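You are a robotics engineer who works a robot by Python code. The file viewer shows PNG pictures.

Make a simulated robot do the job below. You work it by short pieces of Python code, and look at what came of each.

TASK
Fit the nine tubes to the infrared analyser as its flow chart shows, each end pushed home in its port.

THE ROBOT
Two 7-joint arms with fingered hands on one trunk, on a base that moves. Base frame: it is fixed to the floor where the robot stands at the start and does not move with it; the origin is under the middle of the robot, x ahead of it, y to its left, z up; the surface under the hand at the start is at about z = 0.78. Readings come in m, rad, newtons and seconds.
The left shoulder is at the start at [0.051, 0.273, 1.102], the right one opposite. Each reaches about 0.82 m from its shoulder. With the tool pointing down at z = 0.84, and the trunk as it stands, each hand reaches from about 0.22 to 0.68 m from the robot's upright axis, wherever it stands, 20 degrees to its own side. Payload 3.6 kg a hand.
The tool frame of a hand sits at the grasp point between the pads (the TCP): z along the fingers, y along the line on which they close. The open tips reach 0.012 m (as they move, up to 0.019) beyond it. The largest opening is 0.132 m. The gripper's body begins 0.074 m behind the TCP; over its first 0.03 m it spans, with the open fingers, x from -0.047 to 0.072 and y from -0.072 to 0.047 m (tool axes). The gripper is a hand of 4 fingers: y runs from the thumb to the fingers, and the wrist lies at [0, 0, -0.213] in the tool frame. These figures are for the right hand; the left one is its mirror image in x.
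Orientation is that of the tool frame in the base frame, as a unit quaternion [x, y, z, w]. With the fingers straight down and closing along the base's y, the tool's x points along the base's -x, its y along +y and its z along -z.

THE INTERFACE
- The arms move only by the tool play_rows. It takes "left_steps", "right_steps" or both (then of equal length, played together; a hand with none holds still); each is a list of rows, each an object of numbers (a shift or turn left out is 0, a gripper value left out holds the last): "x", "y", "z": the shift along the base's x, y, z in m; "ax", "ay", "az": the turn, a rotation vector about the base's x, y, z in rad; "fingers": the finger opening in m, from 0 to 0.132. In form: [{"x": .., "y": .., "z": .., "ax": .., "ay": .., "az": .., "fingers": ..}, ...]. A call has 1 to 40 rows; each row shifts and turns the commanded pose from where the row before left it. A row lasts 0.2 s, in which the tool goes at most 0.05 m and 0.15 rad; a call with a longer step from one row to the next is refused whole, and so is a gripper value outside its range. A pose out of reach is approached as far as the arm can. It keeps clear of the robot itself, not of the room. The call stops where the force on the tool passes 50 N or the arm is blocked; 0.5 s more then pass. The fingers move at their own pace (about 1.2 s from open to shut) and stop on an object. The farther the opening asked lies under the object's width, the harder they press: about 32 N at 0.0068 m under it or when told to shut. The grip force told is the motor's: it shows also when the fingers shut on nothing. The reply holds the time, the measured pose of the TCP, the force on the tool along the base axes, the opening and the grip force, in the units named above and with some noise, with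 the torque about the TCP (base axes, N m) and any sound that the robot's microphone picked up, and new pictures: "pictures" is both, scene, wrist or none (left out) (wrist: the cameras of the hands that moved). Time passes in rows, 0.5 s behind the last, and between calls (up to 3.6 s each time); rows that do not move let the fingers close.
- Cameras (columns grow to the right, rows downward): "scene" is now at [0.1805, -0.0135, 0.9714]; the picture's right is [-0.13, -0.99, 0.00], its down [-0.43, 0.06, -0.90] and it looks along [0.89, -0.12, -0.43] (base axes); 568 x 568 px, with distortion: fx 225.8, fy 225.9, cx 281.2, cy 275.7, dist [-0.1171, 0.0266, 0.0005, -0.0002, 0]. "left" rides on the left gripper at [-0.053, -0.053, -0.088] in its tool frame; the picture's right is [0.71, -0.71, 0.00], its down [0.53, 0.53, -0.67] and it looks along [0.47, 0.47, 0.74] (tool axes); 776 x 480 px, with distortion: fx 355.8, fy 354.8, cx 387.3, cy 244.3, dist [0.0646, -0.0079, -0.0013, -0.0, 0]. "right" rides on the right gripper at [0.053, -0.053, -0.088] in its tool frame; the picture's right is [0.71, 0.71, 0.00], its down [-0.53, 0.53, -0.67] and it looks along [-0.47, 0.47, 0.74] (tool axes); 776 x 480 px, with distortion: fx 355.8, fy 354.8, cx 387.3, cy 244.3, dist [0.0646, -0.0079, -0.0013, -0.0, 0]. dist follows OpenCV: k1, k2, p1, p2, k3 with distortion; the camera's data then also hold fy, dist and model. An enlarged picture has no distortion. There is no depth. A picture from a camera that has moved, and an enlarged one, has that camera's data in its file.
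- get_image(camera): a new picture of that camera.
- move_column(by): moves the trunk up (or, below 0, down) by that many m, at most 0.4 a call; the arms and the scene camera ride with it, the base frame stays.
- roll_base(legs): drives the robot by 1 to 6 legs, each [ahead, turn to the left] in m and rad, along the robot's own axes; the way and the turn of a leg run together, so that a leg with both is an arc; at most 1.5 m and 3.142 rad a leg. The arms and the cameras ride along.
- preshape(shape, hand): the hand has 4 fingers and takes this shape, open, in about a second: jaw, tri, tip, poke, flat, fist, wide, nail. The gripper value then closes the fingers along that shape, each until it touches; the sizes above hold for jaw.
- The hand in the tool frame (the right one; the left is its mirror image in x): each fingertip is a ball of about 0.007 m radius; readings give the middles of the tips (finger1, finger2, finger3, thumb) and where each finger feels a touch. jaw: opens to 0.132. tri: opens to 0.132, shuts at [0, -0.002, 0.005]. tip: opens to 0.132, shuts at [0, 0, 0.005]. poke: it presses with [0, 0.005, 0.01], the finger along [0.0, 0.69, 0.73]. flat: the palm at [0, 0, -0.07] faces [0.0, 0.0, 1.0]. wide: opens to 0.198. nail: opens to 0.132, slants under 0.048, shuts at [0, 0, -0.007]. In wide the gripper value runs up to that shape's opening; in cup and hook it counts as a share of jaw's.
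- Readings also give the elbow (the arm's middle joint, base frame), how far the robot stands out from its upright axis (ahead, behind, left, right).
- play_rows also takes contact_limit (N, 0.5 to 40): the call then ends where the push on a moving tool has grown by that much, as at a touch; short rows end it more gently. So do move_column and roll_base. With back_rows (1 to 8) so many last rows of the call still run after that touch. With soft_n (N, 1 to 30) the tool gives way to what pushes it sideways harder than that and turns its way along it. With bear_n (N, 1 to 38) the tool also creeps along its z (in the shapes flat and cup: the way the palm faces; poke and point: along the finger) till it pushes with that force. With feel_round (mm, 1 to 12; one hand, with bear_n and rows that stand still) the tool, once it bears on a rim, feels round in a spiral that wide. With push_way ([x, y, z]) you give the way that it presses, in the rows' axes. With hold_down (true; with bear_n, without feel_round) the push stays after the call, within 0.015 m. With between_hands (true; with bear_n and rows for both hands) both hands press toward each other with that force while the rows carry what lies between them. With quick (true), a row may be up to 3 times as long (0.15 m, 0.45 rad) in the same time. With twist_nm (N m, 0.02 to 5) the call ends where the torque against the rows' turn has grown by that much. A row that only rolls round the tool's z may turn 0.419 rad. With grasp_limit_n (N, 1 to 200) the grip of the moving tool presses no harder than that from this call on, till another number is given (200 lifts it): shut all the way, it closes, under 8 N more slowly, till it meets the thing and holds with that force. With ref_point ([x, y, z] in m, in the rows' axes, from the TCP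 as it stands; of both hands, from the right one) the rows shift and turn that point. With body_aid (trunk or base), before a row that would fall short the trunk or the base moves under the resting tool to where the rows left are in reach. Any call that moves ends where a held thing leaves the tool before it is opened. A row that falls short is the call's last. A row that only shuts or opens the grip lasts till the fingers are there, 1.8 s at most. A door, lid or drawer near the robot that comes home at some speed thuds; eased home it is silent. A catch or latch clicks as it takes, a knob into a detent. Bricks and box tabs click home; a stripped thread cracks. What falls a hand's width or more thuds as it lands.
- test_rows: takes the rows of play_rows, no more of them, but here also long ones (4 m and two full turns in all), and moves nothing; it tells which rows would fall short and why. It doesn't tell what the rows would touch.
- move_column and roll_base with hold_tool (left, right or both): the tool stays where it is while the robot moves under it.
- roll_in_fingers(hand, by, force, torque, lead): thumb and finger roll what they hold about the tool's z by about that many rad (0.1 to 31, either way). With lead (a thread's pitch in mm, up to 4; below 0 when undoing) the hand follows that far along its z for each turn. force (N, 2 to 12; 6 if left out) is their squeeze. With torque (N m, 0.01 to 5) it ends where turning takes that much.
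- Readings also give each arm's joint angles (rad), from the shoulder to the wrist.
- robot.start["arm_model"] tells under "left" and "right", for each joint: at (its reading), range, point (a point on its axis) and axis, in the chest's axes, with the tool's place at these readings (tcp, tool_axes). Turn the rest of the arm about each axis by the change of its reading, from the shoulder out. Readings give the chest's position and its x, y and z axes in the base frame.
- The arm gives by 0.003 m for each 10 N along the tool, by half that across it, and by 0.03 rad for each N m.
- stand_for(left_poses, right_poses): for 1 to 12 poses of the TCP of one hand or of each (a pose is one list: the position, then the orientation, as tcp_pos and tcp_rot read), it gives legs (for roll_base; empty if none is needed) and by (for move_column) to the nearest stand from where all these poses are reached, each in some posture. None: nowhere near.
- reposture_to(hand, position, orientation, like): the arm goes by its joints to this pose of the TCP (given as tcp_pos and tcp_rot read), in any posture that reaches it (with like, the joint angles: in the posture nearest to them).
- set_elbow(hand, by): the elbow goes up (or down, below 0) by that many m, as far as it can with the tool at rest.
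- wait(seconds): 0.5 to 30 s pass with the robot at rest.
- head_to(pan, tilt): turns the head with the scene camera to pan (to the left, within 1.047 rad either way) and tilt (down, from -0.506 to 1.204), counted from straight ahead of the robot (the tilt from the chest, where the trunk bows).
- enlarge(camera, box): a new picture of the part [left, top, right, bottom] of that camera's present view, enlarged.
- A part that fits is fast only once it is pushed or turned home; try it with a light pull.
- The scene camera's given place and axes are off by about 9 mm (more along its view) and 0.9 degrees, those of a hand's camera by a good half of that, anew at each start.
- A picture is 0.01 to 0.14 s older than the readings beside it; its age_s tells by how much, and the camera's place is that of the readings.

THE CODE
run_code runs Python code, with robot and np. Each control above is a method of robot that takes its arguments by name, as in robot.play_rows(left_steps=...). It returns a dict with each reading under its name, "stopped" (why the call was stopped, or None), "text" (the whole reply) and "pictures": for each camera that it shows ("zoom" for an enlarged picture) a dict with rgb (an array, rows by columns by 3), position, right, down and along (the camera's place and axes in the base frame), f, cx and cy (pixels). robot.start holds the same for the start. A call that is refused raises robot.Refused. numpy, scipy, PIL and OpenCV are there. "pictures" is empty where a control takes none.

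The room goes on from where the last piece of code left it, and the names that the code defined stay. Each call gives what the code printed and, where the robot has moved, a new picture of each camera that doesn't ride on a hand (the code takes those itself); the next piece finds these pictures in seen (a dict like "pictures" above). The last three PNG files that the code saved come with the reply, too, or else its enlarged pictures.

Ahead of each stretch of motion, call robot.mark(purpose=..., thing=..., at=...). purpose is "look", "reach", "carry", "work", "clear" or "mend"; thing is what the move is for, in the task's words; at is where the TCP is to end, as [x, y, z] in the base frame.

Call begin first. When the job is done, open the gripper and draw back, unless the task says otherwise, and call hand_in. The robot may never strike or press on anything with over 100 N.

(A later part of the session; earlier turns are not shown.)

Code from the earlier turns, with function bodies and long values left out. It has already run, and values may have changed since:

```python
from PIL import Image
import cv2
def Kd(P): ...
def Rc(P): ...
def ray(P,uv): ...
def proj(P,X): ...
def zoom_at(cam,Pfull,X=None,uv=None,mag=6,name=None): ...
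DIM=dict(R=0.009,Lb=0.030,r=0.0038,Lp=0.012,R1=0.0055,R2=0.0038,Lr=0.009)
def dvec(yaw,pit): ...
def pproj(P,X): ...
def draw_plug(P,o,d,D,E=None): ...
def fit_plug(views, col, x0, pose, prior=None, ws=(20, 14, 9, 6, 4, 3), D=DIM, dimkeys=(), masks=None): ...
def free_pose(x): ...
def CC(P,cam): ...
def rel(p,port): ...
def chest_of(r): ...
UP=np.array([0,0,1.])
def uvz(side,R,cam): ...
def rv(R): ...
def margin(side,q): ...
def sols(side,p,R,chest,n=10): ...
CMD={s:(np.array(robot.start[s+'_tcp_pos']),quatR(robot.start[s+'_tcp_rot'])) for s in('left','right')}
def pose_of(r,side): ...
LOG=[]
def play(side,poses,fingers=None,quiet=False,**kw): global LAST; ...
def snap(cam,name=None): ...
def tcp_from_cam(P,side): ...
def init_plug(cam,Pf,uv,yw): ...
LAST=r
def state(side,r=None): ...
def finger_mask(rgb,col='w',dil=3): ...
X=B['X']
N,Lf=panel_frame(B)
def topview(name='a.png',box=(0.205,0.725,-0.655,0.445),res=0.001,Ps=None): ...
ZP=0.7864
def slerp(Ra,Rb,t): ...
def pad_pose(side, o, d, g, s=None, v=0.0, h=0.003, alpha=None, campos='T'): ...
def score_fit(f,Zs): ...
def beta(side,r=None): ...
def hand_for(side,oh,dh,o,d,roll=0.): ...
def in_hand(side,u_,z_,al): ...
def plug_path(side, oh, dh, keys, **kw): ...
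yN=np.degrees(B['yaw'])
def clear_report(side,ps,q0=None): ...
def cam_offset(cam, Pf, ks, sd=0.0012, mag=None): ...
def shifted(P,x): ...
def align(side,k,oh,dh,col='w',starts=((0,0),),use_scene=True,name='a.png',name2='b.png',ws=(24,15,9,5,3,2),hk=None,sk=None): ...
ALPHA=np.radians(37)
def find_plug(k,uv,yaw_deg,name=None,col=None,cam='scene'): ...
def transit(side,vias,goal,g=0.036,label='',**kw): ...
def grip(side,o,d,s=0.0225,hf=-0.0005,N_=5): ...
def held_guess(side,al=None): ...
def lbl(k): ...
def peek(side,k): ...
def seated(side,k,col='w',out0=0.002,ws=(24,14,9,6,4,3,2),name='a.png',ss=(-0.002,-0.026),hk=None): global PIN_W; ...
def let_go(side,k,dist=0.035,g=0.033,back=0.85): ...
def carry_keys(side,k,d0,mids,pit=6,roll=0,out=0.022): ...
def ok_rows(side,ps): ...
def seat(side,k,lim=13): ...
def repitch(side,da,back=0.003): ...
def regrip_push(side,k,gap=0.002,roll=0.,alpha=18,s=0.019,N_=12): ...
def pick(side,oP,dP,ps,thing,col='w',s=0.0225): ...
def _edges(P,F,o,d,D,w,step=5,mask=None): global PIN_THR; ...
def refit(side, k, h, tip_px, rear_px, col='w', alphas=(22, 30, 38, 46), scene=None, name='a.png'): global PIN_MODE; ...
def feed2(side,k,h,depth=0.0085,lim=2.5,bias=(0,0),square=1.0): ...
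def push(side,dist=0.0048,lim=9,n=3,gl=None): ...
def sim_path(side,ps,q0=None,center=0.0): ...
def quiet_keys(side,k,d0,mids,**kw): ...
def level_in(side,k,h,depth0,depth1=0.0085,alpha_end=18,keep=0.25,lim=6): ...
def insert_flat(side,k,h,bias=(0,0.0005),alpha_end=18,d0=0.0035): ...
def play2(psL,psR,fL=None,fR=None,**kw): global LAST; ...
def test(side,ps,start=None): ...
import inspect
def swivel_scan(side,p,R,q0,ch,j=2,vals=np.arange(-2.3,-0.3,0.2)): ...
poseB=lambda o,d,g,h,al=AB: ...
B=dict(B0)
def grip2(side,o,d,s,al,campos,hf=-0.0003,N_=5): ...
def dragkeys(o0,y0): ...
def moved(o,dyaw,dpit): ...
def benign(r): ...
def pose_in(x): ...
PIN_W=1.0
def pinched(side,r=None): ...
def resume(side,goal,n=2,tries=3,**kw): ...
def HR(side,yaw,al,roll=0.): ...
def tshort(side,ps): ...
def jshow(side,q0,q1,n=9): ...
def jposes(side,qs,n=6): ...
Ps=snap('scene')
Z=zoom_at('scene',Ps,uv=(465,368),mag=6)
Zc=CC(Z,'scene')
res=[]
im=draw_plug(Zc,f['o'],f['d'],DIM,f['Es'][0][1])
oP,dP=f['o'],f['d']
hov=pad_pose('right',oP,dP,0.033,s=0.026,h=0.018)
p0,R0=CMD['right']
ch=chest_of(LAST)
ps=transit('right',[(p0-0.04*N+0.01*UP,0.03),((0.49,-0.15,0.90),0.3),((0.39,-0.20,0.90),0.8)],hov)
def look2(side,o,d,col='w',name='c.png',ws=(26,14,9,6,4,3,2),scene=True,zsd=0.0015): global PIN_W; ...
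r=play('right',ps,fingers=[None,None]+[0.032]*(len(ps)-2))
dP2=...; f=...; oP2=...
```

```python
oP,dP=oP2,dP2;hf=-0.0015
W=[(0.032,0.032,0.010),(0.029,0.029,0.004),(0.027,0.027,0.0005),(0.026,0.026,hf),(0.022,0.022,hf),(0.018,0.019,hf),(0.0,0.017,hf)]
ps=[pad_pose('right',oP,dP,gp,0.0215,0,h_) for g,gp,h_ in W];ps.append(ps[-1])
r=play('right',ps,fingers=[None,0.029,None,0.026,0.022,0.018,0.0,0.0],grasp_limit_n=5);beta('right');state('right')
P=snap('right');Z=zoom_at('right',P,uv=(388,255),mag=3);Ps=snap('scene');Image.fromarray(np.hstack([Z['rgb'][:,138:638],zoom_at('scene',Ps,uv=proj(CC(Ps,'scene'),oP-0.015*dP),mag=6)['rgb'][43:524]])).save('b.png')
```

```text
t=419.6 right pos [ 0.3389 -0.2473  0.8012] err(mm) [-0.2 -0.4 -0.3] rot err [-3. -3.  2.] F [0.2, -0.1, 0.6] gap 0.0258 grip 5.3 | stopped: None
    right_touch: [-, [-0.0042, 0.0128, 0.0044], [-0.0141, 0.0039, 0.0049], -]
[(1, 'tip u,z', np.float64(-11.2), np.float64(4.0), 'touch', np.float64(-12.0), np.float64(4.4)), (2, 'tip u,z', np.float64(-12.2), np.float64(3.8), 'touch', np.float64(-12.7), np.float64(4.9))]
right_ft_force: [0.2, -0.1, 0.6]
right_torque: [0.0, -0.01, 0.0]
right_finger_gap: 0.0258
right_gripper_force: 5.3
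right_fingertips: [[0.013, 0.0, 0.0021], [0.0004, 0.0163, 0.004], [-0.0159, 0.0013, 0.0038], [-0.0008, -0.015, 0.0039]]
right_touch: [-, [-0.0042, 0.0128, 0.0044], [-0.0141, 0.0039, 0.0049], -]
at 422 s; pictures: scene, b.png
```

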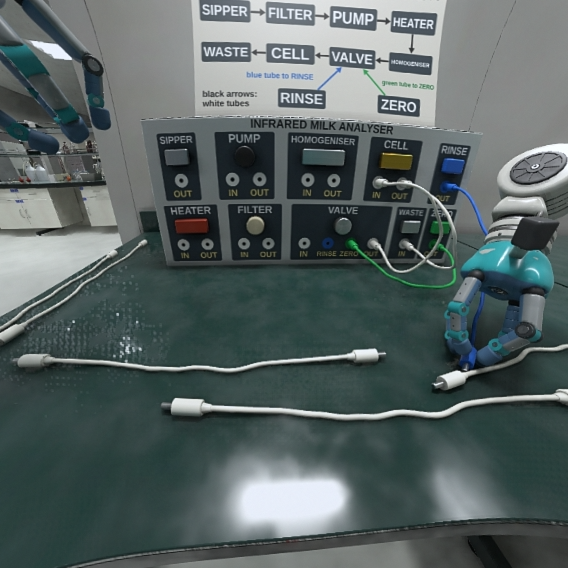

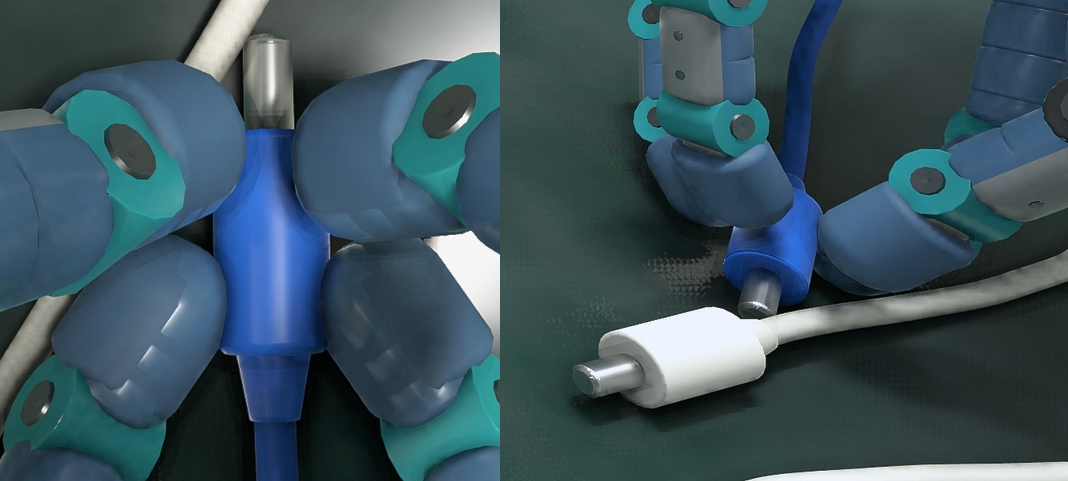

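```python
def inhand_report(side,o,d,pt,Rt):
    u,v,z=uvz(side,Rt,'T');M=np.stack([u,v,z],1);qh=(o-pt)@M;dd=d@M;al=np.arctan2(dd[0],dd[2]);du,dz=qh[0]+0.0118,qh[2]-0.004
    print('  in hand alpha %.1f yaw %.1f s %.1f n %.1f v %.1f'%(np.degrees(al),np.degrees(np.arcsin(dd[1])),1000*(du*np.sin(al)+dz*np.cos(al)),1000*(-du*np.cos(al)+dz*np.sin(al)),qh[1]*1000))
sv=CMD['right'];inhand_report('right',oP,dP,*sv)
o_,d_,f=look2('right',oP,dP,col='b',ws=(14,9,6,4,3,2),zsd=0.003);inhand_report('right',o_,d_,*CMD['right']);CMD['right']=sv
for l in LOG:
    C=l.get('right_touch')
    if C is not None and not isinstance(C[1],str) and C[1] is not None and C[2] is not None and not isinstance(C[2],str):
        T=np.array(l['right_fingertips']);u_=np.array([1,-1,0])/2**.5;c=(np.array(C[1])+np.array(C[2]))/2;t_=(T[1]+T[2])/2
        print(l['time'],'tip u,z %.1f %.1f'%(t_@u_*1000,t_[2]*1000),'touch %.1f %.1f'%(c@u_*1000,c[2]*1000),'sep %.1f'%(np.linalg.norm(np.array(C[1])-C[2])*1000),'grip',l['right_gripper_force'],'gap',l['right_finger_gap'],'F',l['right_ft_force'],l.get('heard',''))
```

```text
in hand alpha 37.0 yaw -0.0 s 21.6 n -0.8 v -0.0
  plug [ 0.3302 -0.2372  0.7847] yaw,pitch [128.8 -14.5] 83 [0.25] [0.95] vs expected mm [-0.1 -1.5 -1.4] | hand err [-1.3  0.5 -0.1]
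  in hand alpha 38.2 yaw 1.0 s 19.8 n 1.4 v 0.3
15.3 tip u,z -9.8 4.9 touch -10.4 6.1 sep 13.8 grip 12.3 gap 0.0183 F [-0.1, 0.0, -0.1] 
16.8 tip u,z -11.8 5.5 touch -12.3 6.2 sep 13.2 grip 0.1 gap 0.0165 F [-0.1, 0.5, -0.4] 
18.1 tip u,z -10.3 5.6 touch -11.5 6.3 sep 11.6 grip 4.5 gap 0.0054 F [0.1, 0.3, 0.5] 
21.8 tip u,z -10.2 4.6 touch -11.3 8.3 sep 11.2 grip 5.1 gap 0.006 F [-0.8, -0.3, 0.3] 
36.9 tip u,z -10.2 4.6 touch -11.5 8.7 sep 11.6 grip 4.8 gap 0.006 F [0.6, -0.3, -0.2] 
51.0 tip u,z -10.2 4.6 touch -11.7 8.8 sep 12.3 grip 5.3 gap 0.006 F [0.5, -0.7, 0.3] 
57.3 tip u,z -6.7 6.2 touch -6.8 10.2 sep 7.4 grip 0.1 gap 0.0 F [-0.4, 0.8, 2.6] 
73.0 tip u,z -8.4 5.2 touch -5.5 4.8 sep 10.8 grip 8.2 gap 0.0079 F [0.4, 0.6, 1.4] 
74.5 tip u,z -8.4 5.2 touch -5.5 4.4 sep 11.5 grip 10.9 gap 0.0089 F [-1.4, 1.6, 2.1] snap
75.6 tip u,z -8.4 5.2 touch -5.6 4.2 sep 10.1 grip 12.0 gap 0.0089 F [1.0, 0.9, 1.9] 
92.5 tip u,z -10.9 4.2 touch -13.0 8.2 sep 13.3 grip 4.7 gap 0.0232 F [-0.2, 0.0, -0.4] 
105.6 tip u,z -10.9 3.7 touch -11.7 9.7 sep 13.2 grip 4.6 gap 0.0232 F [-0.2, 0.2, 0.4] 
130.5 tip u,z -11.2 3.6 touch -12.0 4.1 sep 13.4 grip 5.2 gap 0.0247 F [-0.6, 0.5, 4.0] 
135.8 tip u,z -11.4 3.3 touch -12.1 3.8 sep 14.3 grip 5.1 gap 0.0247 F [0.2, 1.4, 8.4] 
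146.2 tip u,z -11.4 2.8 touch -12.2 4.4 sep 13.2 grip 6.8 gap 0.0246 F [0.2, 0.5, -0.1] 
156.2 tip u,z -11.4 2.8 touch -12.3 3.8 sep 11.9 grip 7.2 gap 0.0246 F [-0.8, 0.3, 0.0] 
162.2 tip u,z -11.4 2.8 touch -11.1 4.2 sep 14.9 grip 7.0 gap 0.0247 F [-4.3, -3.0, -0.3] snap
181.6 tip u,z -11.1 3.4 touch -12.1 3.8 sep 12.7 grip 4.6 gap 0.0264 F [0.2, -1.7, 6.6] 
190.4 tip u,z -10.5 4.8 touch -11.7 6.0 sep 13.4 grip 7.5 gap 0.0145 F [-0.9, -0.7, -0.1] 
192.4 tip u,z -10.5 4.8 touch -11.2 6.6 sep 14.3 grip 8.0 gap 0.0142 F [-0.9, -0.3, -1.0] 
193.5 tip u,z -10.5 4.8 touch -10.5 6.1 sep 14.8 grip 6.9 gap 0.0142 F [-1.2, -0.8, 0.3] 
194.7 tip u,z -10.5 4.8 touch -11.4 6.9 sep 12.2 grip 8.3 gap 0.0142 F [-3.9, 0.4, 0.0] 
195.7 tip u,z -10.5 4.8 touch -12.0 7.6 sep 13.1 grip 8.0 gap 0.0141 F [-8.3, -0.2, 1.7] 
196.5 tip u,z -10.5 4.8 touch -11.4 8.2 sep 14.6 grip 7.7 gap 0.0141 F [-11.2, -2.3, 3.1] snap
208.6 tip u,z -11.5 3.7 touch -11.6 3.4 sep 12.8 grip 5.1 gap 0.023 F [-0.6, -1.2, 8.2] 
216.7 tip u,z -11.5 3.6 touch -11.0 4.2 sep 13.0 grip 7.1 gap 0.0229 F [0.1, 0.4, 0.4] 
229.6 tip u,z -11.5 3.6 touch -11.5 4.2 sep 11.8 grip 7.2 gap 0.0229 F [-1.3, 1.1, -0.2] 
231.7 tip u,z -11.5 3.6 touch -11.3 4.2 sep 12.9 grip 7.5 gap 0.023 F [-2.4, 0.5, 0.4] 
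232.9 tip u,z -11.6 3.0 touch -11.0 4.2 sep 13.2 grip 7.1 gap 0.0234 F [-6.1, -0.2, 0.9] 
233.9 tip u,z -11.6 3.0 touch -11.4 5.2 sep 12.5 grip 6.7 gap 0.0229 F [-10.6, -0.5, 1.1] 
234.8 tip u,z -11.6 3.0 touch -10.7 4.8 sep 13.0 grip 7.1 gap 0.0231 F [-1.4, 0.2, 2.1] 
236.1 tip u,z -11.6 3.0 touch -11.5 4.4 sep 12.2 grip 6.6 gap 0.023 F [-8.3, 0.0, 0.9] 
239.0 tip u,z -8.7 4.5 touch -5.7 3.0 sep 11.5 grip 9.0 gap 0.0151 F [0.3, 0.2, 0.5] 
240.0 tip u,z -8.0 4.5 touch -5.1 3.6 sep 10.5 grip 11.4 gap 0.0152 F [-6.8, -1.8, 4.5] snap
252.2 tip u,z -11.6 4.3 touch -11.4 4.4 sep 14.5 grip 5.1 gap 0.023 F [-0.4, -0.5, 6.3] 
262.4 tip u,z -10.4 4.3 touch -11.2 4.8 sep 12.5 grip 7.0 gap 0.0173 F [1.7, -0.6, 0.3] 
272.4 tip u,z -10.4 4.3 touch -11.2 4.9 sep 11.8 grip 6.9 gap 0.0173 F [-0.3, -1.0, -0.8] 
274.0 tip u,z -10.4 4.3 touch -11.0 5.5 sep 14.5 grip 9.2 gap 0.0163 F [-8.0, -0.3, 0.1] snap
284.2 tip u,z -11.6 3.0 touch -12.0 4.2 sep 13.2 grip 5.1 gap 0.0262 F [0.1, 0.3, 4.7] 
302.4 tip u,z -11.3 2.7 touch -10.6 3.7 sep 12.1 grip 8.2 gap 0.0249 F [-0.3, 0.4, -0.4] 
310.2 tip u,z -11.3 2.7 touch -11.1 4.2 sep 11.8 grip 8.2 gap 0.0249 F [0.4, 0.0, 0.1] 
312.3 tip u,z -11.1 4.5 touch -12.5 6.9 sep 13.9 grip 7.8 gap 0.0248 F [-1.1, 0.4, -1.4] 
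313.7 tip u,z -10.5 2.9 touch -12.1 6.2 sep 14.0 grip 9.6 gap 0.024 F [-8.4, 0.4, 1.4] snap
357.3 tip u,z -11.2 3.9 touch -12.0 4.9 sep 13.2 grip 5.2 gap 0.0065 F [-0.1, 0.5, 5.0] 
361.7 tip u,z -11.5 4.7 touch -11.6 5.2 sep 13.7 grip 3.8 gap 0.0059 F [-0.1, 0.3, 0.4] 
363.8 tip u,z -10.5 4.4 touch -12.0 4.5 sep 12.8 grip 5.3 gap 0.0059 F [0.4, 0.7, 0.2] 
364.9 tip u,z -10.5 4.4 touch -11.5 4.7 sep 12.8 grip 4.5 gap 0.0064 F [-0.1, -0.4, -0.4] 
366.3 tip u,z -10.5 4.4 touch -11.5 4.5 sep 12.6 grip 5.0 gap 0.0068 F [-0.2, -0.9, -0.2] 
372.4 tip u,z -10.5 4.4 touch -11.7 5.9 sep 14.6 grip 10.0 gap 0.0054 F [-2.9, 0.2, -1.0] 
373.5 tip u,z -10.4 3.9 touch -11.4 6.6 sep 12.6 grip 10.0 gap 0.0061 F [-8.2, 0.3, 2.1] 
374.6 tip u,z -10.4 3.9 touch -11.8 7.5 sep 14.9 grip 12.4 gap 0.0062 F [-11.1, -1.2, 3.9] snap
384.3 tip u,z -11.2 3.8 touch -11.5 4.1 sep 13.1 grip 5.0 gap 0.0237 F [-0.3, 0.2, 6.6] 
394.2 tip u,z -10.7 3.1 touch -12.9 5.1 sep 12.7 grip 8.8 gap 0.0228 F [-0.3, -0.8, 0.1] 
405.1 tip u,z -10.7 3.1 touch -12.3 4.8 sep 12.7 grip 9.2 gap 0.0228 F [-0.7, -1.4, 0.4] 
419.6 tip u,z -11.7 3.9 touch -12.4 4.6 sep 13.3 grip 5.3 gap 0.0258 F [0.2, -0.1, 0.6]
at 426 s; pictures: c.png
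```

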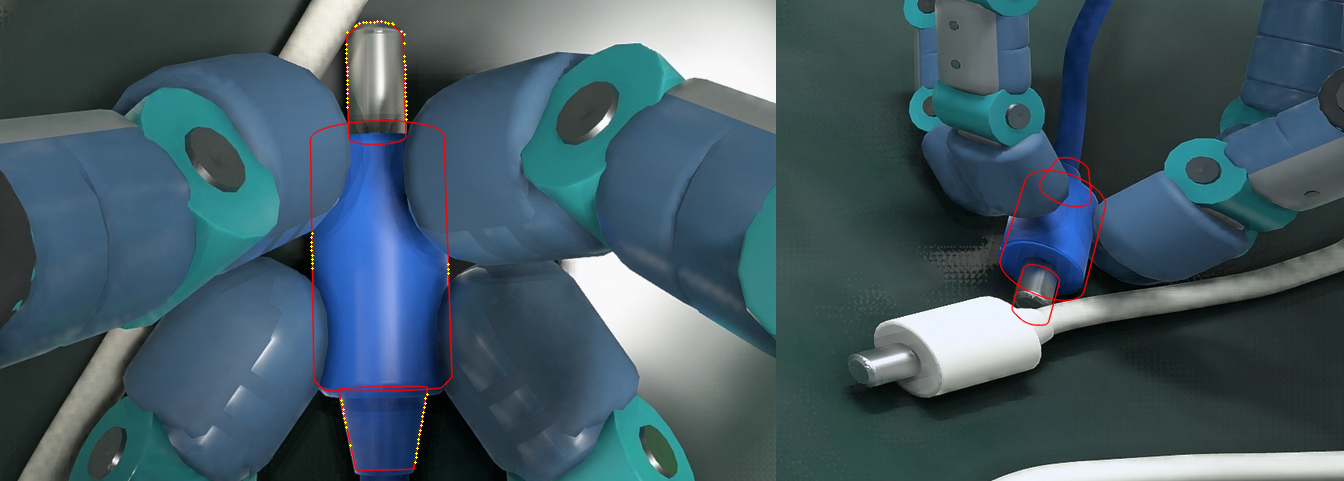

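```python
oh,dh=in_hand('right',-0.0118+0.021*np.sin(ALPHA),0.004+0.021*np.cos(ALPHA),ALPHA);p0,R0=CMD['right'];o0=p0+R0@oh
k='V_RINSE';oT=X[k]-0.034*N
keys=[(o0,127.8,-15.5,0),(o0-0.007*dP+[0,0,0.003],127,-15,0),(o0-0.012*dP+[0.004,0,0.02],123,-12,-3),(np.array([0.392,-0.195,0.84]),92,-4,-24),(np.array([0.455,-0.158,0.85]),52,0,-35),(np.array([0.535,-0.152,0.838]),12,0,-42),(oT,yN,-1,-43)]
ps=plug_path('right',oh,dh,keys,vmax=0.033,wmax=0.13);clear_report('right',ps);print(sim_path('right',ps)[::3].round(2))
if ok_rows('right',ps):
    robot.mark(purpose='carry',thing='blue tube to VALVE RINSE',at=ps[-1][0].tolist())
    r=play('right',ps,grasp_limit_n=7);beta('right');print(r['right_joint angles'])
    snap('right','c.png')
    if not r['stopped']:
        h=align('right','V_RINSE',oh,dh,col='b',starts=((0,0),(0,6),(-6,6),(6,6)),hk=['V_RINSE','V_IN'],sk=['HOM_IN','FIL_OUT','PUMP_OUT'],use_scene=False,name2=None)
```

```text
n 21 wrist min z 0.935, min to panel 0.196 | palm min z 0.875 | cam min z 0.931, to panel 0.077
every row is in reach
[[ 1.63  1.3  -2.03  1.9  -0.64  0.94 -2.7   1.  ]
 [ 1.54  1.48 -1.93  2.03 -0.48  0.68 -2.8   1.  ]
 [ 1.48  1.52 -1.92  2.24 -0.45  0.15 -2.77  1.  ]
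 [ 1.57  1.37 -2.06  2.41 -0.35 -0.52 -2.71  1.  ]
 [ 1.57  1.08 -2.    2.44 -0.1  -1.16 -2.67  1.  ]
 [ 1.54  0.78 -1.86  2.26  0.2  -1.6  -2.6   1.  ]
 [ 1.52  0.54 -1.73  1.83  0.46 -1.74 -2.6   1.  ]]
t=433.0 right pos [ 0.5805 -0.1513  0.8375] err(mm) [-1.1  0.1 -0.8] rot err [1. 3. 0.] F [-1.1, 0.0, 0.1] gap 0.0241 grip 7.2 | stopped: None
    right_touch: [-, [-0.0037, 0.0124, 0.0053], [-0.0123, 0.0043, 0.0046], -]
[(1, 'tip u,z', np.float64(-10.5), np.float64(4.6), 'touch', np.float64(-11.4), np.float64(5.3)), (2, 'tip u,z', np.float64(-11.0), np.float64(3.3), 'touch', np.float64(-11.7), np.float64(4.6))]
[1.564, 0.464, -1.777, 1.621, 0.585, -1.684, -2.571]
  right panel seen off (out,left,up) [1.84 1.38 1.75] inliers {'V_RINSE': 90, 'V_IN': 19}
  scene panel seen off (out,left,up) [-0.13  0.03 -0.03] inliers {'HOM_IN': 32, 'FIL_OUT': 120, 'PUMP_OUT': 120}
  starts [(110, [10.6, 5.1]), (110, [10.6, 5.1]), (110, [10.6, 5.1]), (24, [3.1, 4.6])]
  plug yaw,pitch to port [14.1  5.1] n [82, 55] [0.21, 0.32] [0.93, 1.0] | in hand [ 1.6  3.1 20.8] alpha 51.2 yaw 6.0 s 20.9 n 4.7
  TIP (out,left,up) mm [21.73  4.71 -2.79]
at 440 s; pictures: scene, c.png, a.png
```

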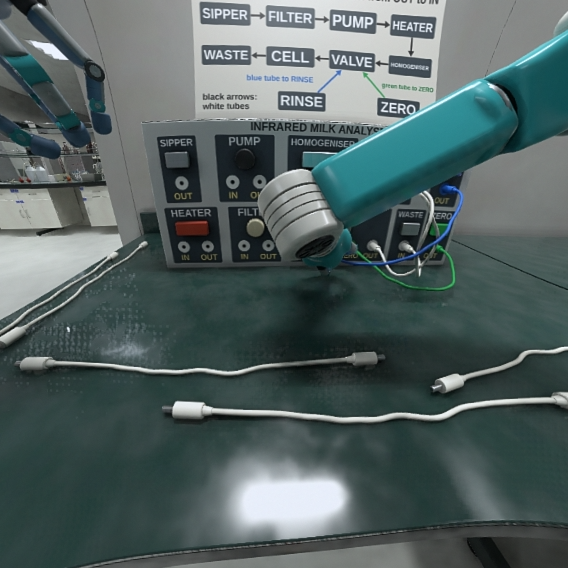

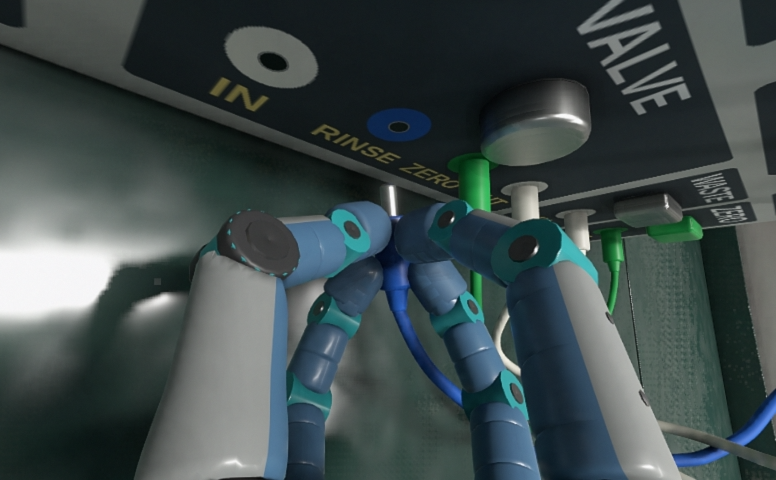

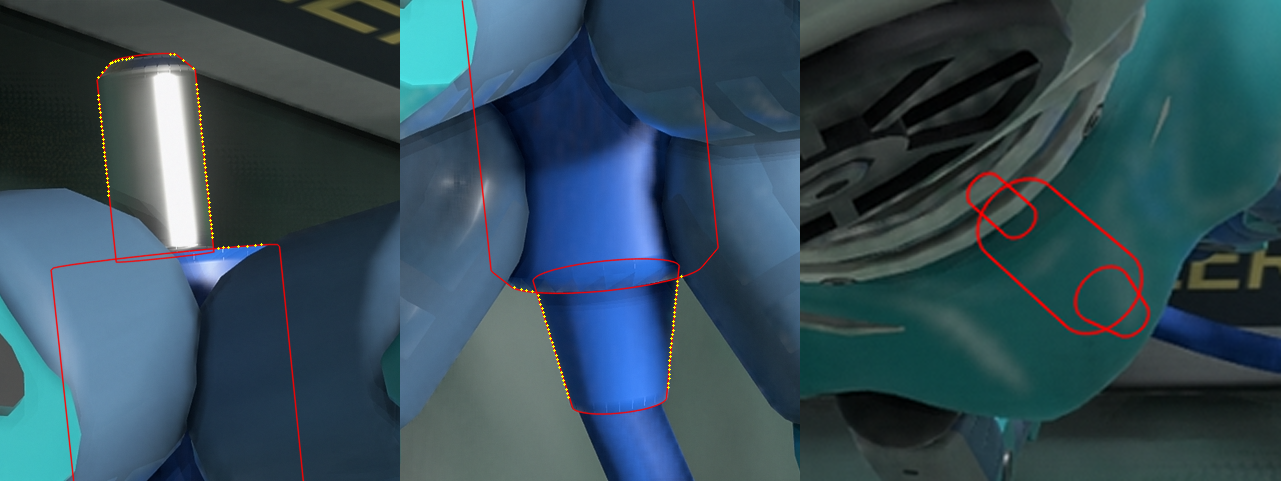

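```python
PL=snap('left','l.png');print(proj(CC(PL,'left'),X['V_RINSE']-0.03*N))
h=align('right','V_RINSE',h['oh'],h['dh'],col='b',starts=((0,0),(-5,0)),hk=['V_RINSE','V_IN'],sk=['FIL_OUT','PUMP_OUT'],use_scene=False,name2='b.png')
```

```text
[ 713.673 -153.797]
  right panel seen off (out,left,up) [ 0.06  0.85 -0.13] inliers {'V_RINSE': 116, 'V_IN': 116}
  scene panel seen off (out,left,up) [0.11 0.01 0.04] inliers {'FIL_OUT': 120, 'PUMP_OUT': 120}
  starts [(108, [10.8, 5.3]), (108, [10.8, 5.3])]
  plug yaw,pitch to port [14.4  5.3] n [81, 53] [0.11, 0.38] [0.98, 0.96] | in hand [ 1.2  2.3 20.1] alpha 51.5 yaw 5.9 s 20.2 n 4.5
  TIP (out,left,up) mm [23.48  5.35 -0.89]
at 447 s; pictures: l.png, a.png, b.png
```

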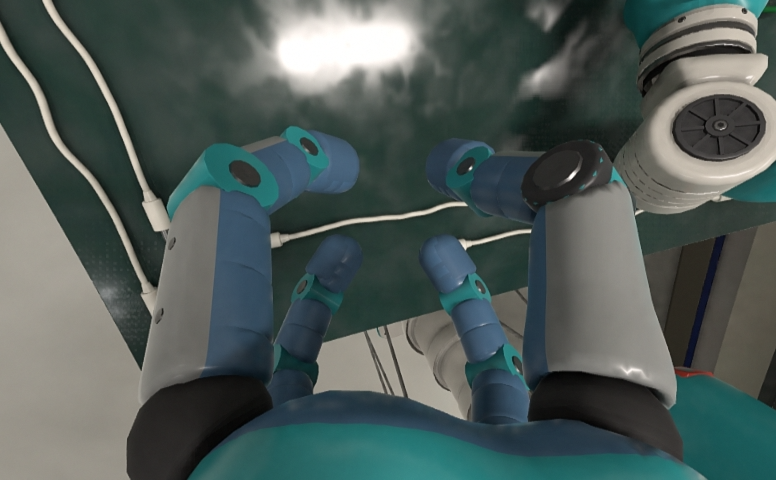

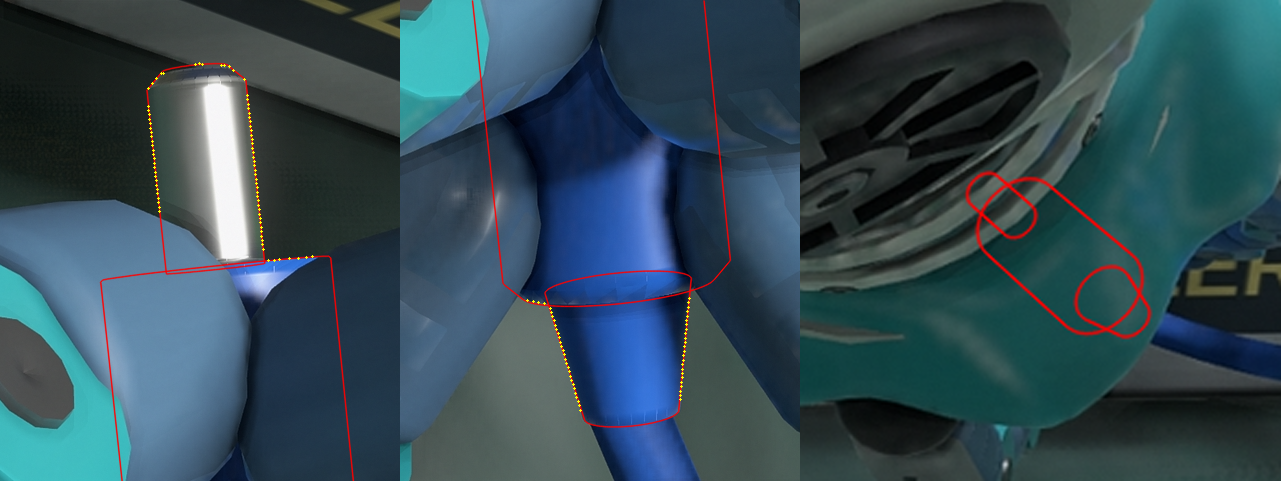

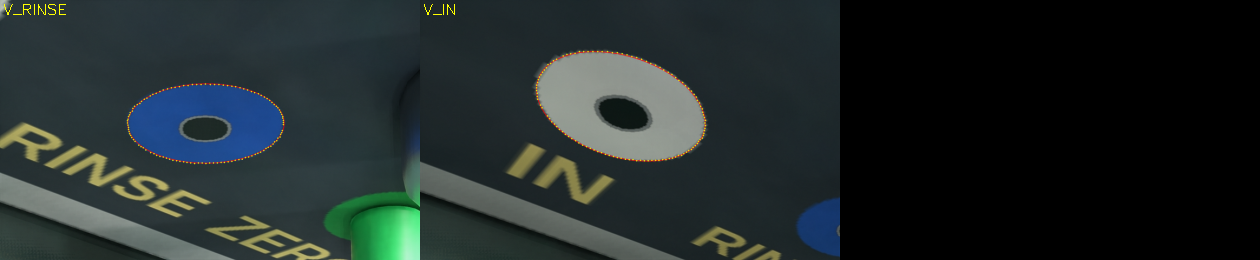

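```python
r0=robot.get_image(camera='right');P=r0['pictures']['right'];print({k:v for k,v in P.items() if k!='rgb'})
for box in ([323,160,452,240],[323,160,452,240],[100,40,294,160],[500,300,694,420]):
    r1=robot.enlarge(camera='right',box=box);Z=r1['pictures']['zoom'];Rr=Rc(P).T@Rc(Z)
    uv=np.array([[(box[0]+box[2])/2,(box[1]+box[3])/2]]);o,v=ray(P,uv[0]);a=v@Rc(P)
    print(r1.get('time'),((np.array(Z['position'])-P['position'])*1000).round(2),'along',Rr[:,2].round(4),'ray',a.round(4),'right',Rr[:,0].round(4),Z['f'],Z['cx'],Z['cy'],Z['rgb'].shape)
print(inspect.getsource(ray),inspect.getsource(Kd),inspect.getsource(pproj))
```

```text
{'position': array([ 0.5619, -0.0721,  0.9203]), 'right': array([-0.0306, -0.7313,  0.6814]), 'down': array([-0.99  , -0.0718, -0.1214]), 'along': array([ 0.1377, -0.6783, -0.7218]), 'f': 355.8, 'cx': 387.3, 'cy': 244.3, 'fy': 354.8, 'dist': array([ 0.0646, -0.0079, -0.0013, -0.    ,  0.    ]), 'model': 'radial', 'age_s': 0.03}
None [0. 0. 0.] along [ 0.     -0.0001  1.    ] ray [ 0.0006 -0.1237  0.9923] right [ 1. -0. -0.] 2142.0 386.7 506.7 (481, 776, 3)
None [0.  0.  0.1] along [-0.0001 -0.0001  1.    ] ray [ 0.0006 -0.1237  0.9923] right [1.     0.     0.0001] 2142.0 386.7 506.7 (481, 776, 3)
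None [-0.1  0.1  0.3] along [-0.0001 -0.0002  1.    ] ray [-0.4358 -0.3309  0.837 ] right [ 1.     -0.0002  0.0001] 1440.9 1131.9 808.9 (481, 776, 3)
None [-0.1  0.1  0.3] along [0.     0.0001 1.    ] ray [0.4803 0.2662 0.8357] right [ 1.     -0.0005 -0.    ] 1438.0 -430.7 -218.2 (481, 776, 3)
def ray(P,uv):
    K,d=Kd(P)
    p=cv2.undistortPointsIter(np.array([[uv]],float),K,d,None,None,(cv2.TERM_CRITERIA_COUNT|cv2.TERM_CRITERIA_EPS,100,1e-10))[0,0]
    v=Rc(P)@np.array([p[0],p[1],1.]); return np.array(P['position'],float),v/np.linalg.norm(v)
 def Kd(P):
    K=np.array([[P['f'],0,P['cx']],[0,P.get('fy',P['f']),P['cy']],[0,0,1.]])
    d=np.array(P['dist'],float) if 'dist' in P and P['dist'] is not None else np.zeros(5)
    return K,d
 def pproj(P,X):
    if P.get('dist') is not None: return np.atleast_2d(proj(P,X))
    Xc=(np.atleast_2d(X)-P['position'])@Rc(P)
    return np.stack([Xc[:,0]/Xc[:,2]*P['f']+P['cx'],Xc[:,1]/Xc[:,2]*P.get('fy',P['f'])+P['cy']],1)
at 451 s; pictures: 859_zoom.png, 860_zoom.png, 861_zoom.png
```

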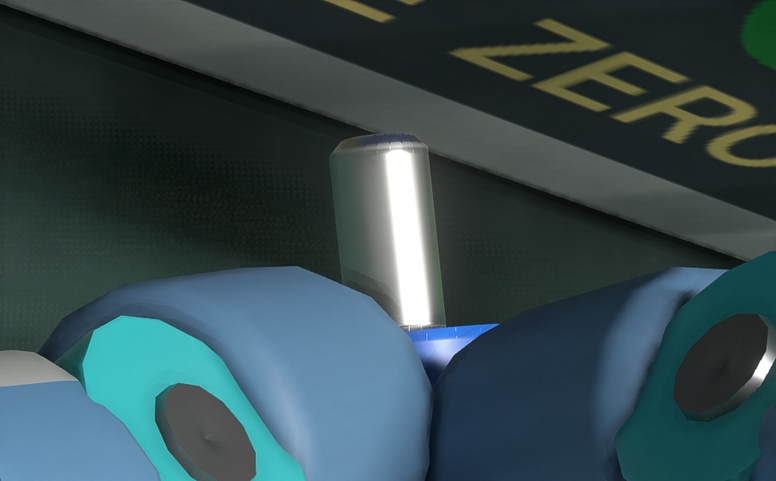

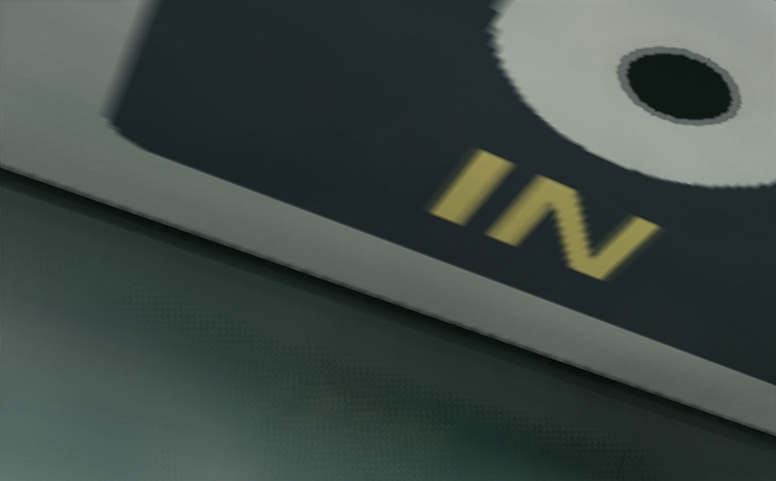

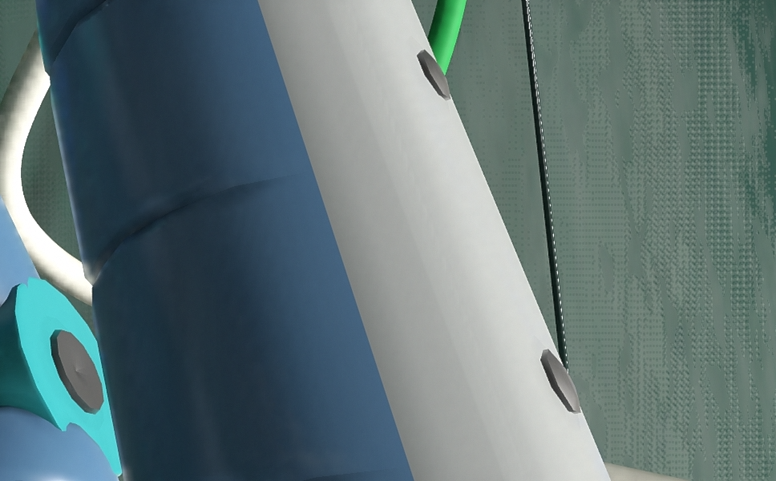

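```python
_zoom_at0=zoom_at
def zoom_at(cam,Pfull,X=None,uv=None,mag=6,name=None):
    Z=dict(_zoom_at0(cam,Pfull,X,uv,mag,name))
    for k in('position','right','down','along'): Z[k]=np.array(Pfull[k])
    return Z
h=align('right','V_RINSE',h['oh'],h['dh'],col='b',starts=((0,0),(-5,0)),hk=['V_RINSE','V_IN'],sk=['FIL_OUT','PUMP_OUT'],use_scene=False,name2=None)
def with_n(side,k,h,n0=0.0012,sd=0.0003,col='w'):
    Zs,Ms,pt,Rt=h['Zs'][:2],h['Ms'][:2],h['pt'],h['Rt'];u,v,z=uvz(side,Rt,'T');pin=pt-0.0118*u+0.004*z
    def nn(x): o,d=free_pose(x);w=np.cross(v,d);w/=np.linalg.norm(w);w*=np.sign(w@(z-u));return (o-pin)@w
    f=fit_plug(Zs,col,h['x'],free_pose,prior=lambda x:np.array([(nn(x)-n0)/sd*3]),ws=(5,4,3,2,2),masks=Ms)
    inhand_report(side,f['o'],f['d'],pt,Rt);f.update(pt=pt,Rt=Rt,oh=(f['o']-pt)@Rt,dh=f['d']@Rt,tip=f['o']+0.012*f['d'],Zs=Zs,Ms=Ms)
    print('  yaw,pitch',np.degrees(f['x'][3:]-[B['yaw'],0]).round(1),f['med'],f['inl'],'TIP',(rel(f['tip'],k)*1000).round(2));return f
h1=with_n('right','V_RINSE',h,col='b')
Image.fromarray(np.hstack([draw_plug(Z,h1['o'],h1['d'],DIM,E[1])[:,188:588] for Z,E in zip(h1['Zs'],h1['Es'])])).save('b.png')
```

```text
right panel seen off (out,left,up) [0.05 0.85 0.07] inliers {'V_RINSE': 101, 'V_IN': 103}
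  scene panel seen off (out,left,up) [0.11 0.   0.04] inliers {'FIL_OUT': 120, 'PUMP_OUT': 116}
  starts [(106, [10.7, 5.2]), (106, [10.7, 5.2])]
  plug yaw,pitch to port [14.3  5.2] n [83, 55] [0.16, 0.35] [0.94, 1.0] | in hand [ 1.   2.2 20.3] alpha 51.3 yaw 5.9 s 20.2 n 4.7
  TIP (out,left,up) mm [23.55  5.32 -0.94]
  in hand alpha 48.0 yaw 6.4 s 19.9 n 1.3 v 2.2
  yaw,pitch [12.4  2.5] [0.71, 0.4] [0.96, 0.96] TIP [24.32  6.34  0.12]
at 457 s; pictures: a.png, b.png
```

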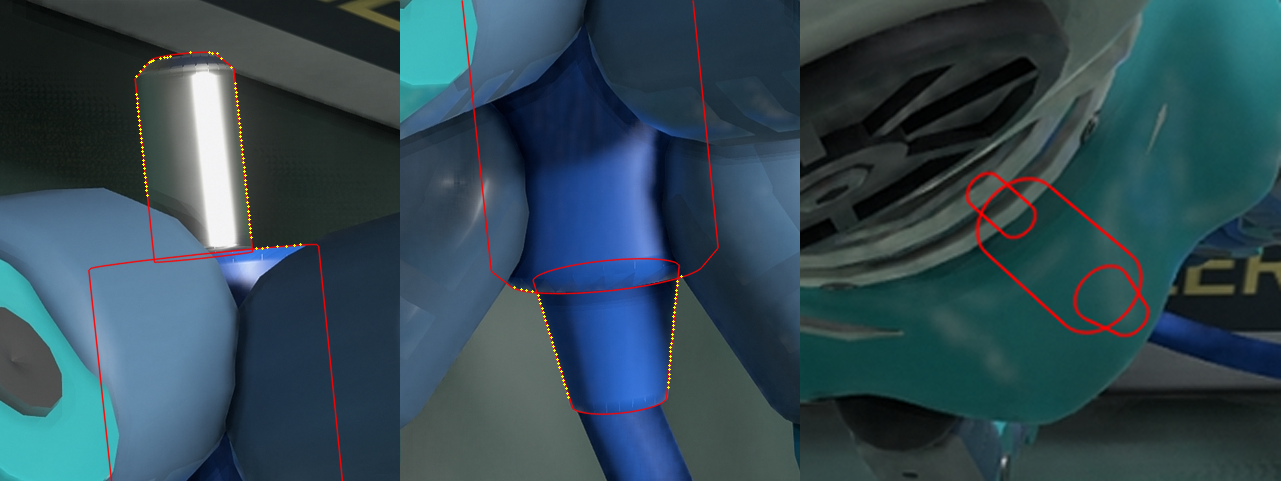

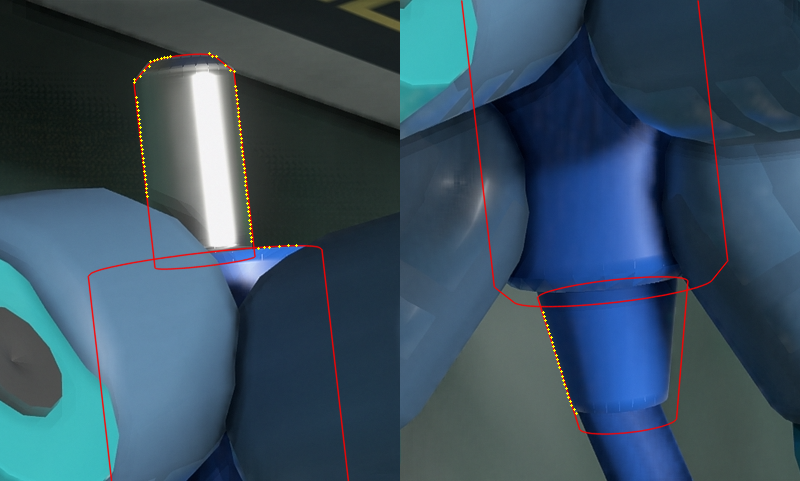

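```python
r,dep=feed2('right','V_RINSE',h,depth=0.009,lim=3.0,square=0.5,bias=(0,0));beta('right');peek('right','V_RINSE')
```

```text
t=459.8 right pos [ 0.611  -0.1552  0.8401] err(mm) [-3.2 -0.2  0.4] rot err [ 2.  6. -6.] F [-1.0, 0.1, 0.3] gap 0.021 grip 6.7 | stopped: stopped in row 9 (right hand): the force on the tool changed by as much as was asked; the commanded pose now lies on the row's line, as far along as the tool got
    right_touch: [-, [-0.0045, 0.0134, 0.0075], [-0.0133, 0.0042, 0.0065], -]
  pin depth by travel: 6.4 mm
[(1, 'tip u,z', np.float64(-9.8), np.float64(3.5), 'touch', np.float64(-12.7), np.float64(7.5)), (2, 'tip u,z', np.float64(-10.7), np.float64(4.3), 'touch', np.float64(-12.4), np.float64(6.5))]
at 462 s; pictures: scene, b.png
```

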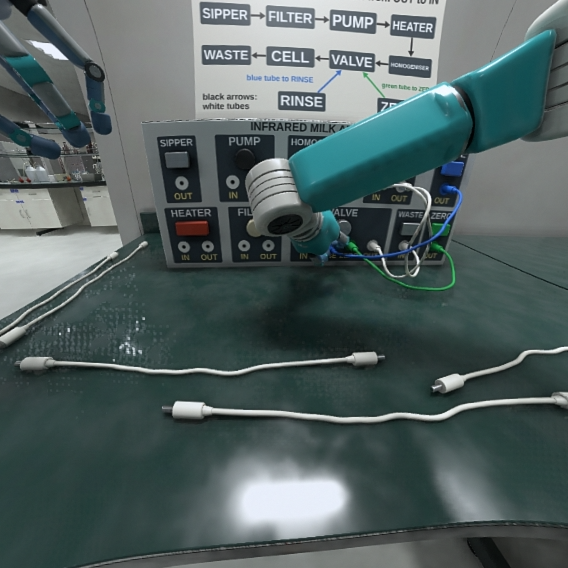

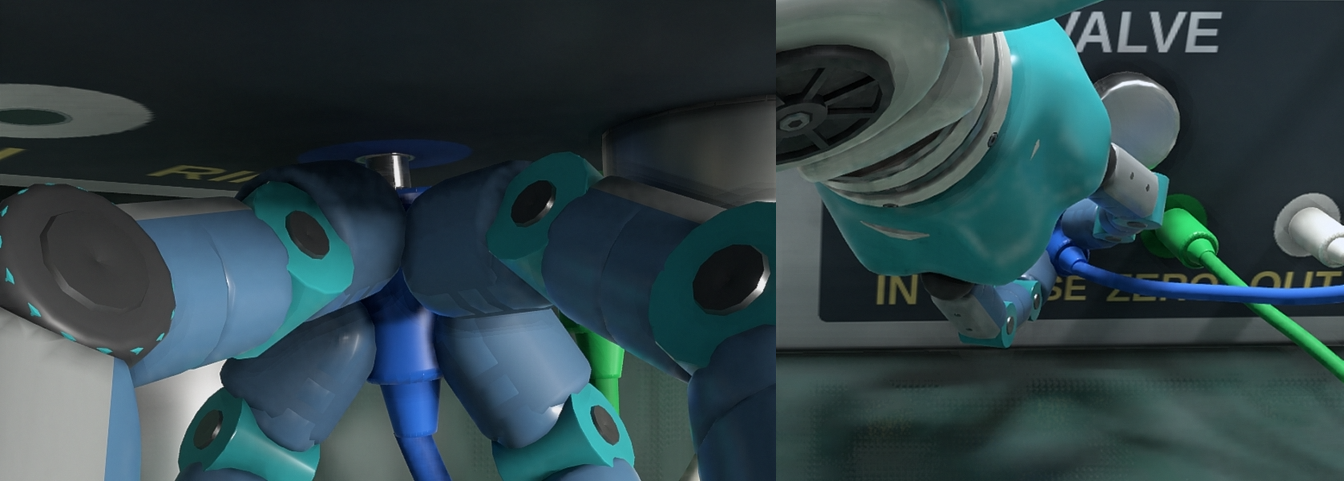

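```python
state('right')
def inport(side,k,col='w',gap0=0.006,scene=True,hk=None,name='a.png',starts=((0,0),(8,3),(-8,3))):
    global PIN_W
    Pf=snap(side);pt,Rt=tcp_from_cam(Pf,side);xo,_=cam_offset(side,Pf,hk) if hk else (np.zeros(3),0);pt=pt-xo
    c0=X[k];Zs=[];Ms=[]
    for s_ in (-gap0,-gap0-0.026):
        Z=zoom_at(side,Pf,uv=proj(shifted(CC(Pf,side),xo),c0+s_*N),mag=6);Zs.append(shifted(CC(Z,side),xo));Ms.append(finger_mask(Z['rgb'],col,4))
    Ps=snap('scene');Z=zoom_at('scene',Ps,uv=proj(CC(Ps,'scene'),c0-0.025*N),mag=6);Zsc=CC(Z,'scene')
    if scene: Zs.append(Zsc);Ms.append(finger_mask(Z['rgb'],col,1))
    def pose_in(x): d=dvec(B['yaw']+x[1],x[2]);return c0+x[3]*Lf+x[4]*UP-x[0]*d,d
    PIN_W=0.0;res=[]
    try:
        for y_,p_ in starts:
            f=fit_plug(Zs,col,np.array([gap0,np.radians(y_),np.radians(p_),0,0]),pose_in,prior=lambda x:np.array([(x[0]-gap0)/0.005,x[1]/0.15,x[2]/0.15,x[3]/0.0005,x[4]/0.0005]),ws=(24,14,9,6,4,3,2),masks=Ms);res.append((score_fit(f,Zs),f))
            print('  ',round(res[-1][0]),'gap %.1f'%(f['x'][0]*1000),np.degrees(f['x'][1:3]).round(1),(f['x'][3:]*1000).round(1),f['inl'])
    finally: PIN_W=1.0
    f=max(res,key=lambda t:t[0])[1];inhand_report(side,f['o'],f['d'],pt,Rt);f.update(pt=pt,Rt=Rt,gap=f['x'][0])
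    out=[draw_plug(Z,f['o'],f['d'],DIM,E[1])[:,188:588] for Z,E in zip(Zs[:2],f['Es'])]
    im=draw_plug(Zsc,f['o'],f['d'],DIM,f['Es'][2][1] if scene else None);uv=pproj(Zsc,f['o']-0.015*f['d'])[0].astype(int).clip(0,567)
    out.append(cv2.resize(np.pad(im,((110,110),(110,110),(0,0)))[uv[1]:uv[1]+220,uv[0]:uv[0]+220],(481,481),interpolation=cv2.INTER_CUBIC))
    Image.fromarray(np.hstack(out)).save(name);return f
f=inport('right','V_RINSE','b',hk=['V_IN'],starts=((0,0),(8,0),(8,6),(12,3)));print(f['pt'],CMD['right'][0])
```

```text
right_ft_force: [-1.0, 0.1, 0.3]
right_torque: [-0.01, 0.02, 0.02]
right_finger_gap: 0.021
right_gripper_force: 6.7
right_fingertips: [[0.0082, 0.0001, 0.001], [0.0, 0.0138, 0.0035], [-0.0152, 0.0, 0.0043], [0.0005, -0.0105, 0.0023]]
right_touch: [-, [-0.0045, 0.0134, 0.0075], [-0.0133, 0.0042, 0.0065], -]
  right panel seen off (out,left,up) [ 0.45 -1.06  0.82] inliers {'V_IN': 119}
   45 gap 4.8 [6.4 2.3] [-0.3  0.2] [0.89, 0.98, 1.0]
   45 gap 4.8 [6.4 2.3] [-0.3  0.2] [1.0, 0.98, 1.0]
   45 gap 4.8 [6.4 2.3] [-0.3  0.2] [0.89, 0.98, 1.0]
   45 gap 4.8 [6.4 2.3] [-0.3  0.2] [1.0, 0.98, 1.0]
  in hand alpha 50.9 yaw 5.6 s 20.0 n 4.4 v 2.1
[ 0.6126 -0.1542  0.8402] [ 0.611  -0.1552  0.8401]
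at 467 s; pictures: a.png
```

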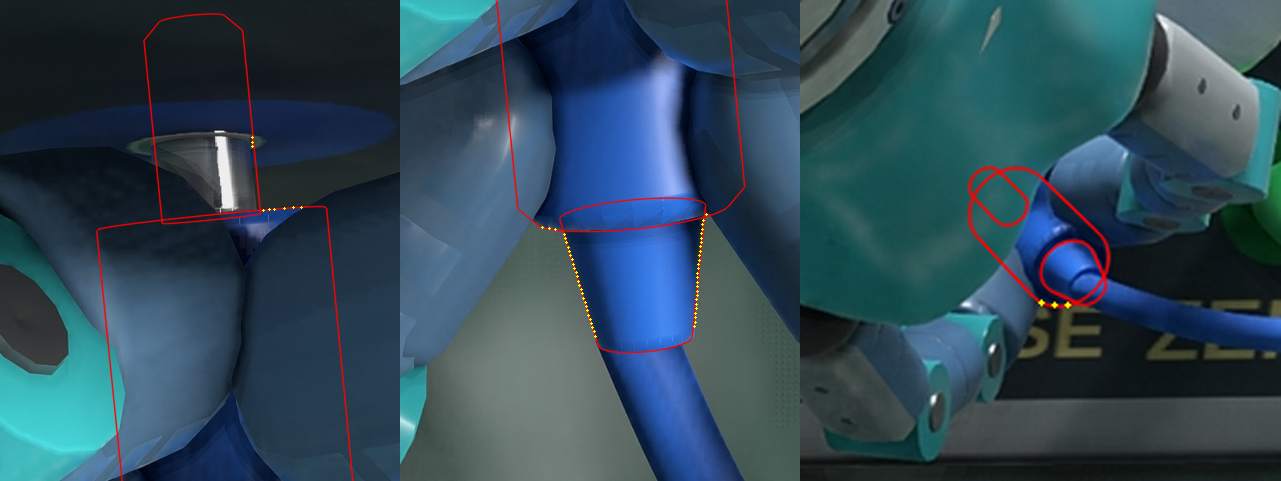

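```python
def hold_pose(side,o,d,al,s,n,roll):
    al=np.radians(al);oh,dh=in_hand(side,-0.0118+s*np.sin(al)-n*np.cos(al),0.004+s*np.cos(al)+n*np.sin(al),al);return hand_for(side,oh,dh,o,d,np.radians(roll)),oh,dh
CMD['right']=(f['pt'],f['Rt']);p0,R0=CMD['right']
(p1,R1),oh,dh=hold_pose('right',f['o'],f['d'],27,0.021,-0.0015,-43)
piv0=f['o']-0.02*f['d'];l0=R0.T@(piv0-p0);l1=R1.T@(piv0-p1);ps=[]
for a in (0.0,0.35,0.75,1.0,1.0,1.0):
    R=slerp(R0,R1,a);ps.append((piv0-R@(l0+(l1-l0)*a),R))
print([np.linalg.norm(rv(b[1]@a[1].T)).round(3) for a,b in zip(ps,ps[1:])],(p1-p0).round(4))
ps=ps[:1]+[(piv0-slerp(R0,R1,a)@(l0+(l1-l0)*a),slerp(R0,R1,a)) for a in (0.25,0.55,0.85,1.0,1.0,1.0)]
robot.mark(purpose='work',thing='tube end into VALVE RINSE',at=(p1+0.005*N).tolist())
r=play('right',ps,fingers=[0.028,0.028,0.028,0.028,0.023,0.018,0.0],grasp_limit_n=7);beta('right');state('right');peek('right','V_RINSE')
```

```text
[np.float64(0.15), np.float64(0.171), np.float64(0.107), np.float64(0.0), np.float64(0.0)] [-0.0054 -0.0026 -0.0037]
t=471.4 right pos [ 0.6063 -0.1586  0.8368] err(mm) [-0.9 -1.8  0.3] rot err [ 0. -6.  1.] F [-1.5, -0.8, 0.0] gap 0.0148 grip 6.7 | stopped: None
    right_touch: [[0.0036, 0.0004, 0.0032], [-0.0015, 0.012, 0.004], [-0.0087, 0.0024, 0.0037], -]
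[(0, 'tip u,z', np.float64(6.2), np.float64(2.5), 'touch', np.float64(2.3), np.float64(3.2)), (1, 'tip u,z', np.float64(-10.8), np.float64(4.6), 'touch', np.float64(-9.5), np.float64(4.0)), (2, 'tip u,z', np.float64(-8.5), np.float64(5.6), 'touch', np.float64(-7.8), np.float64(3.7))]
right_ft_force: [-1.5, -0.8, 0.0]
right_mean force: [-1.48, -1.06, -0.05]
right_torque: [0.0, 0.0, -0.02]
right_finger_gap: 0.0148
right_gripper_force: 6.7
right_fingertips: [[0.0088, 0.0, 0.0025], [0.0003, 0.0156, 0.0046], [-0.0125, -0.0005, 0.0056], [0.0, -0.0078, 0.002]]
right_touch: [[0.0036, 0.0004, 0.0032], [-0.0015, 0.012, 0.004], [-0.0087, 0.0024, 0.0037], -]
at 471 s; pictures: scene, b.png
```

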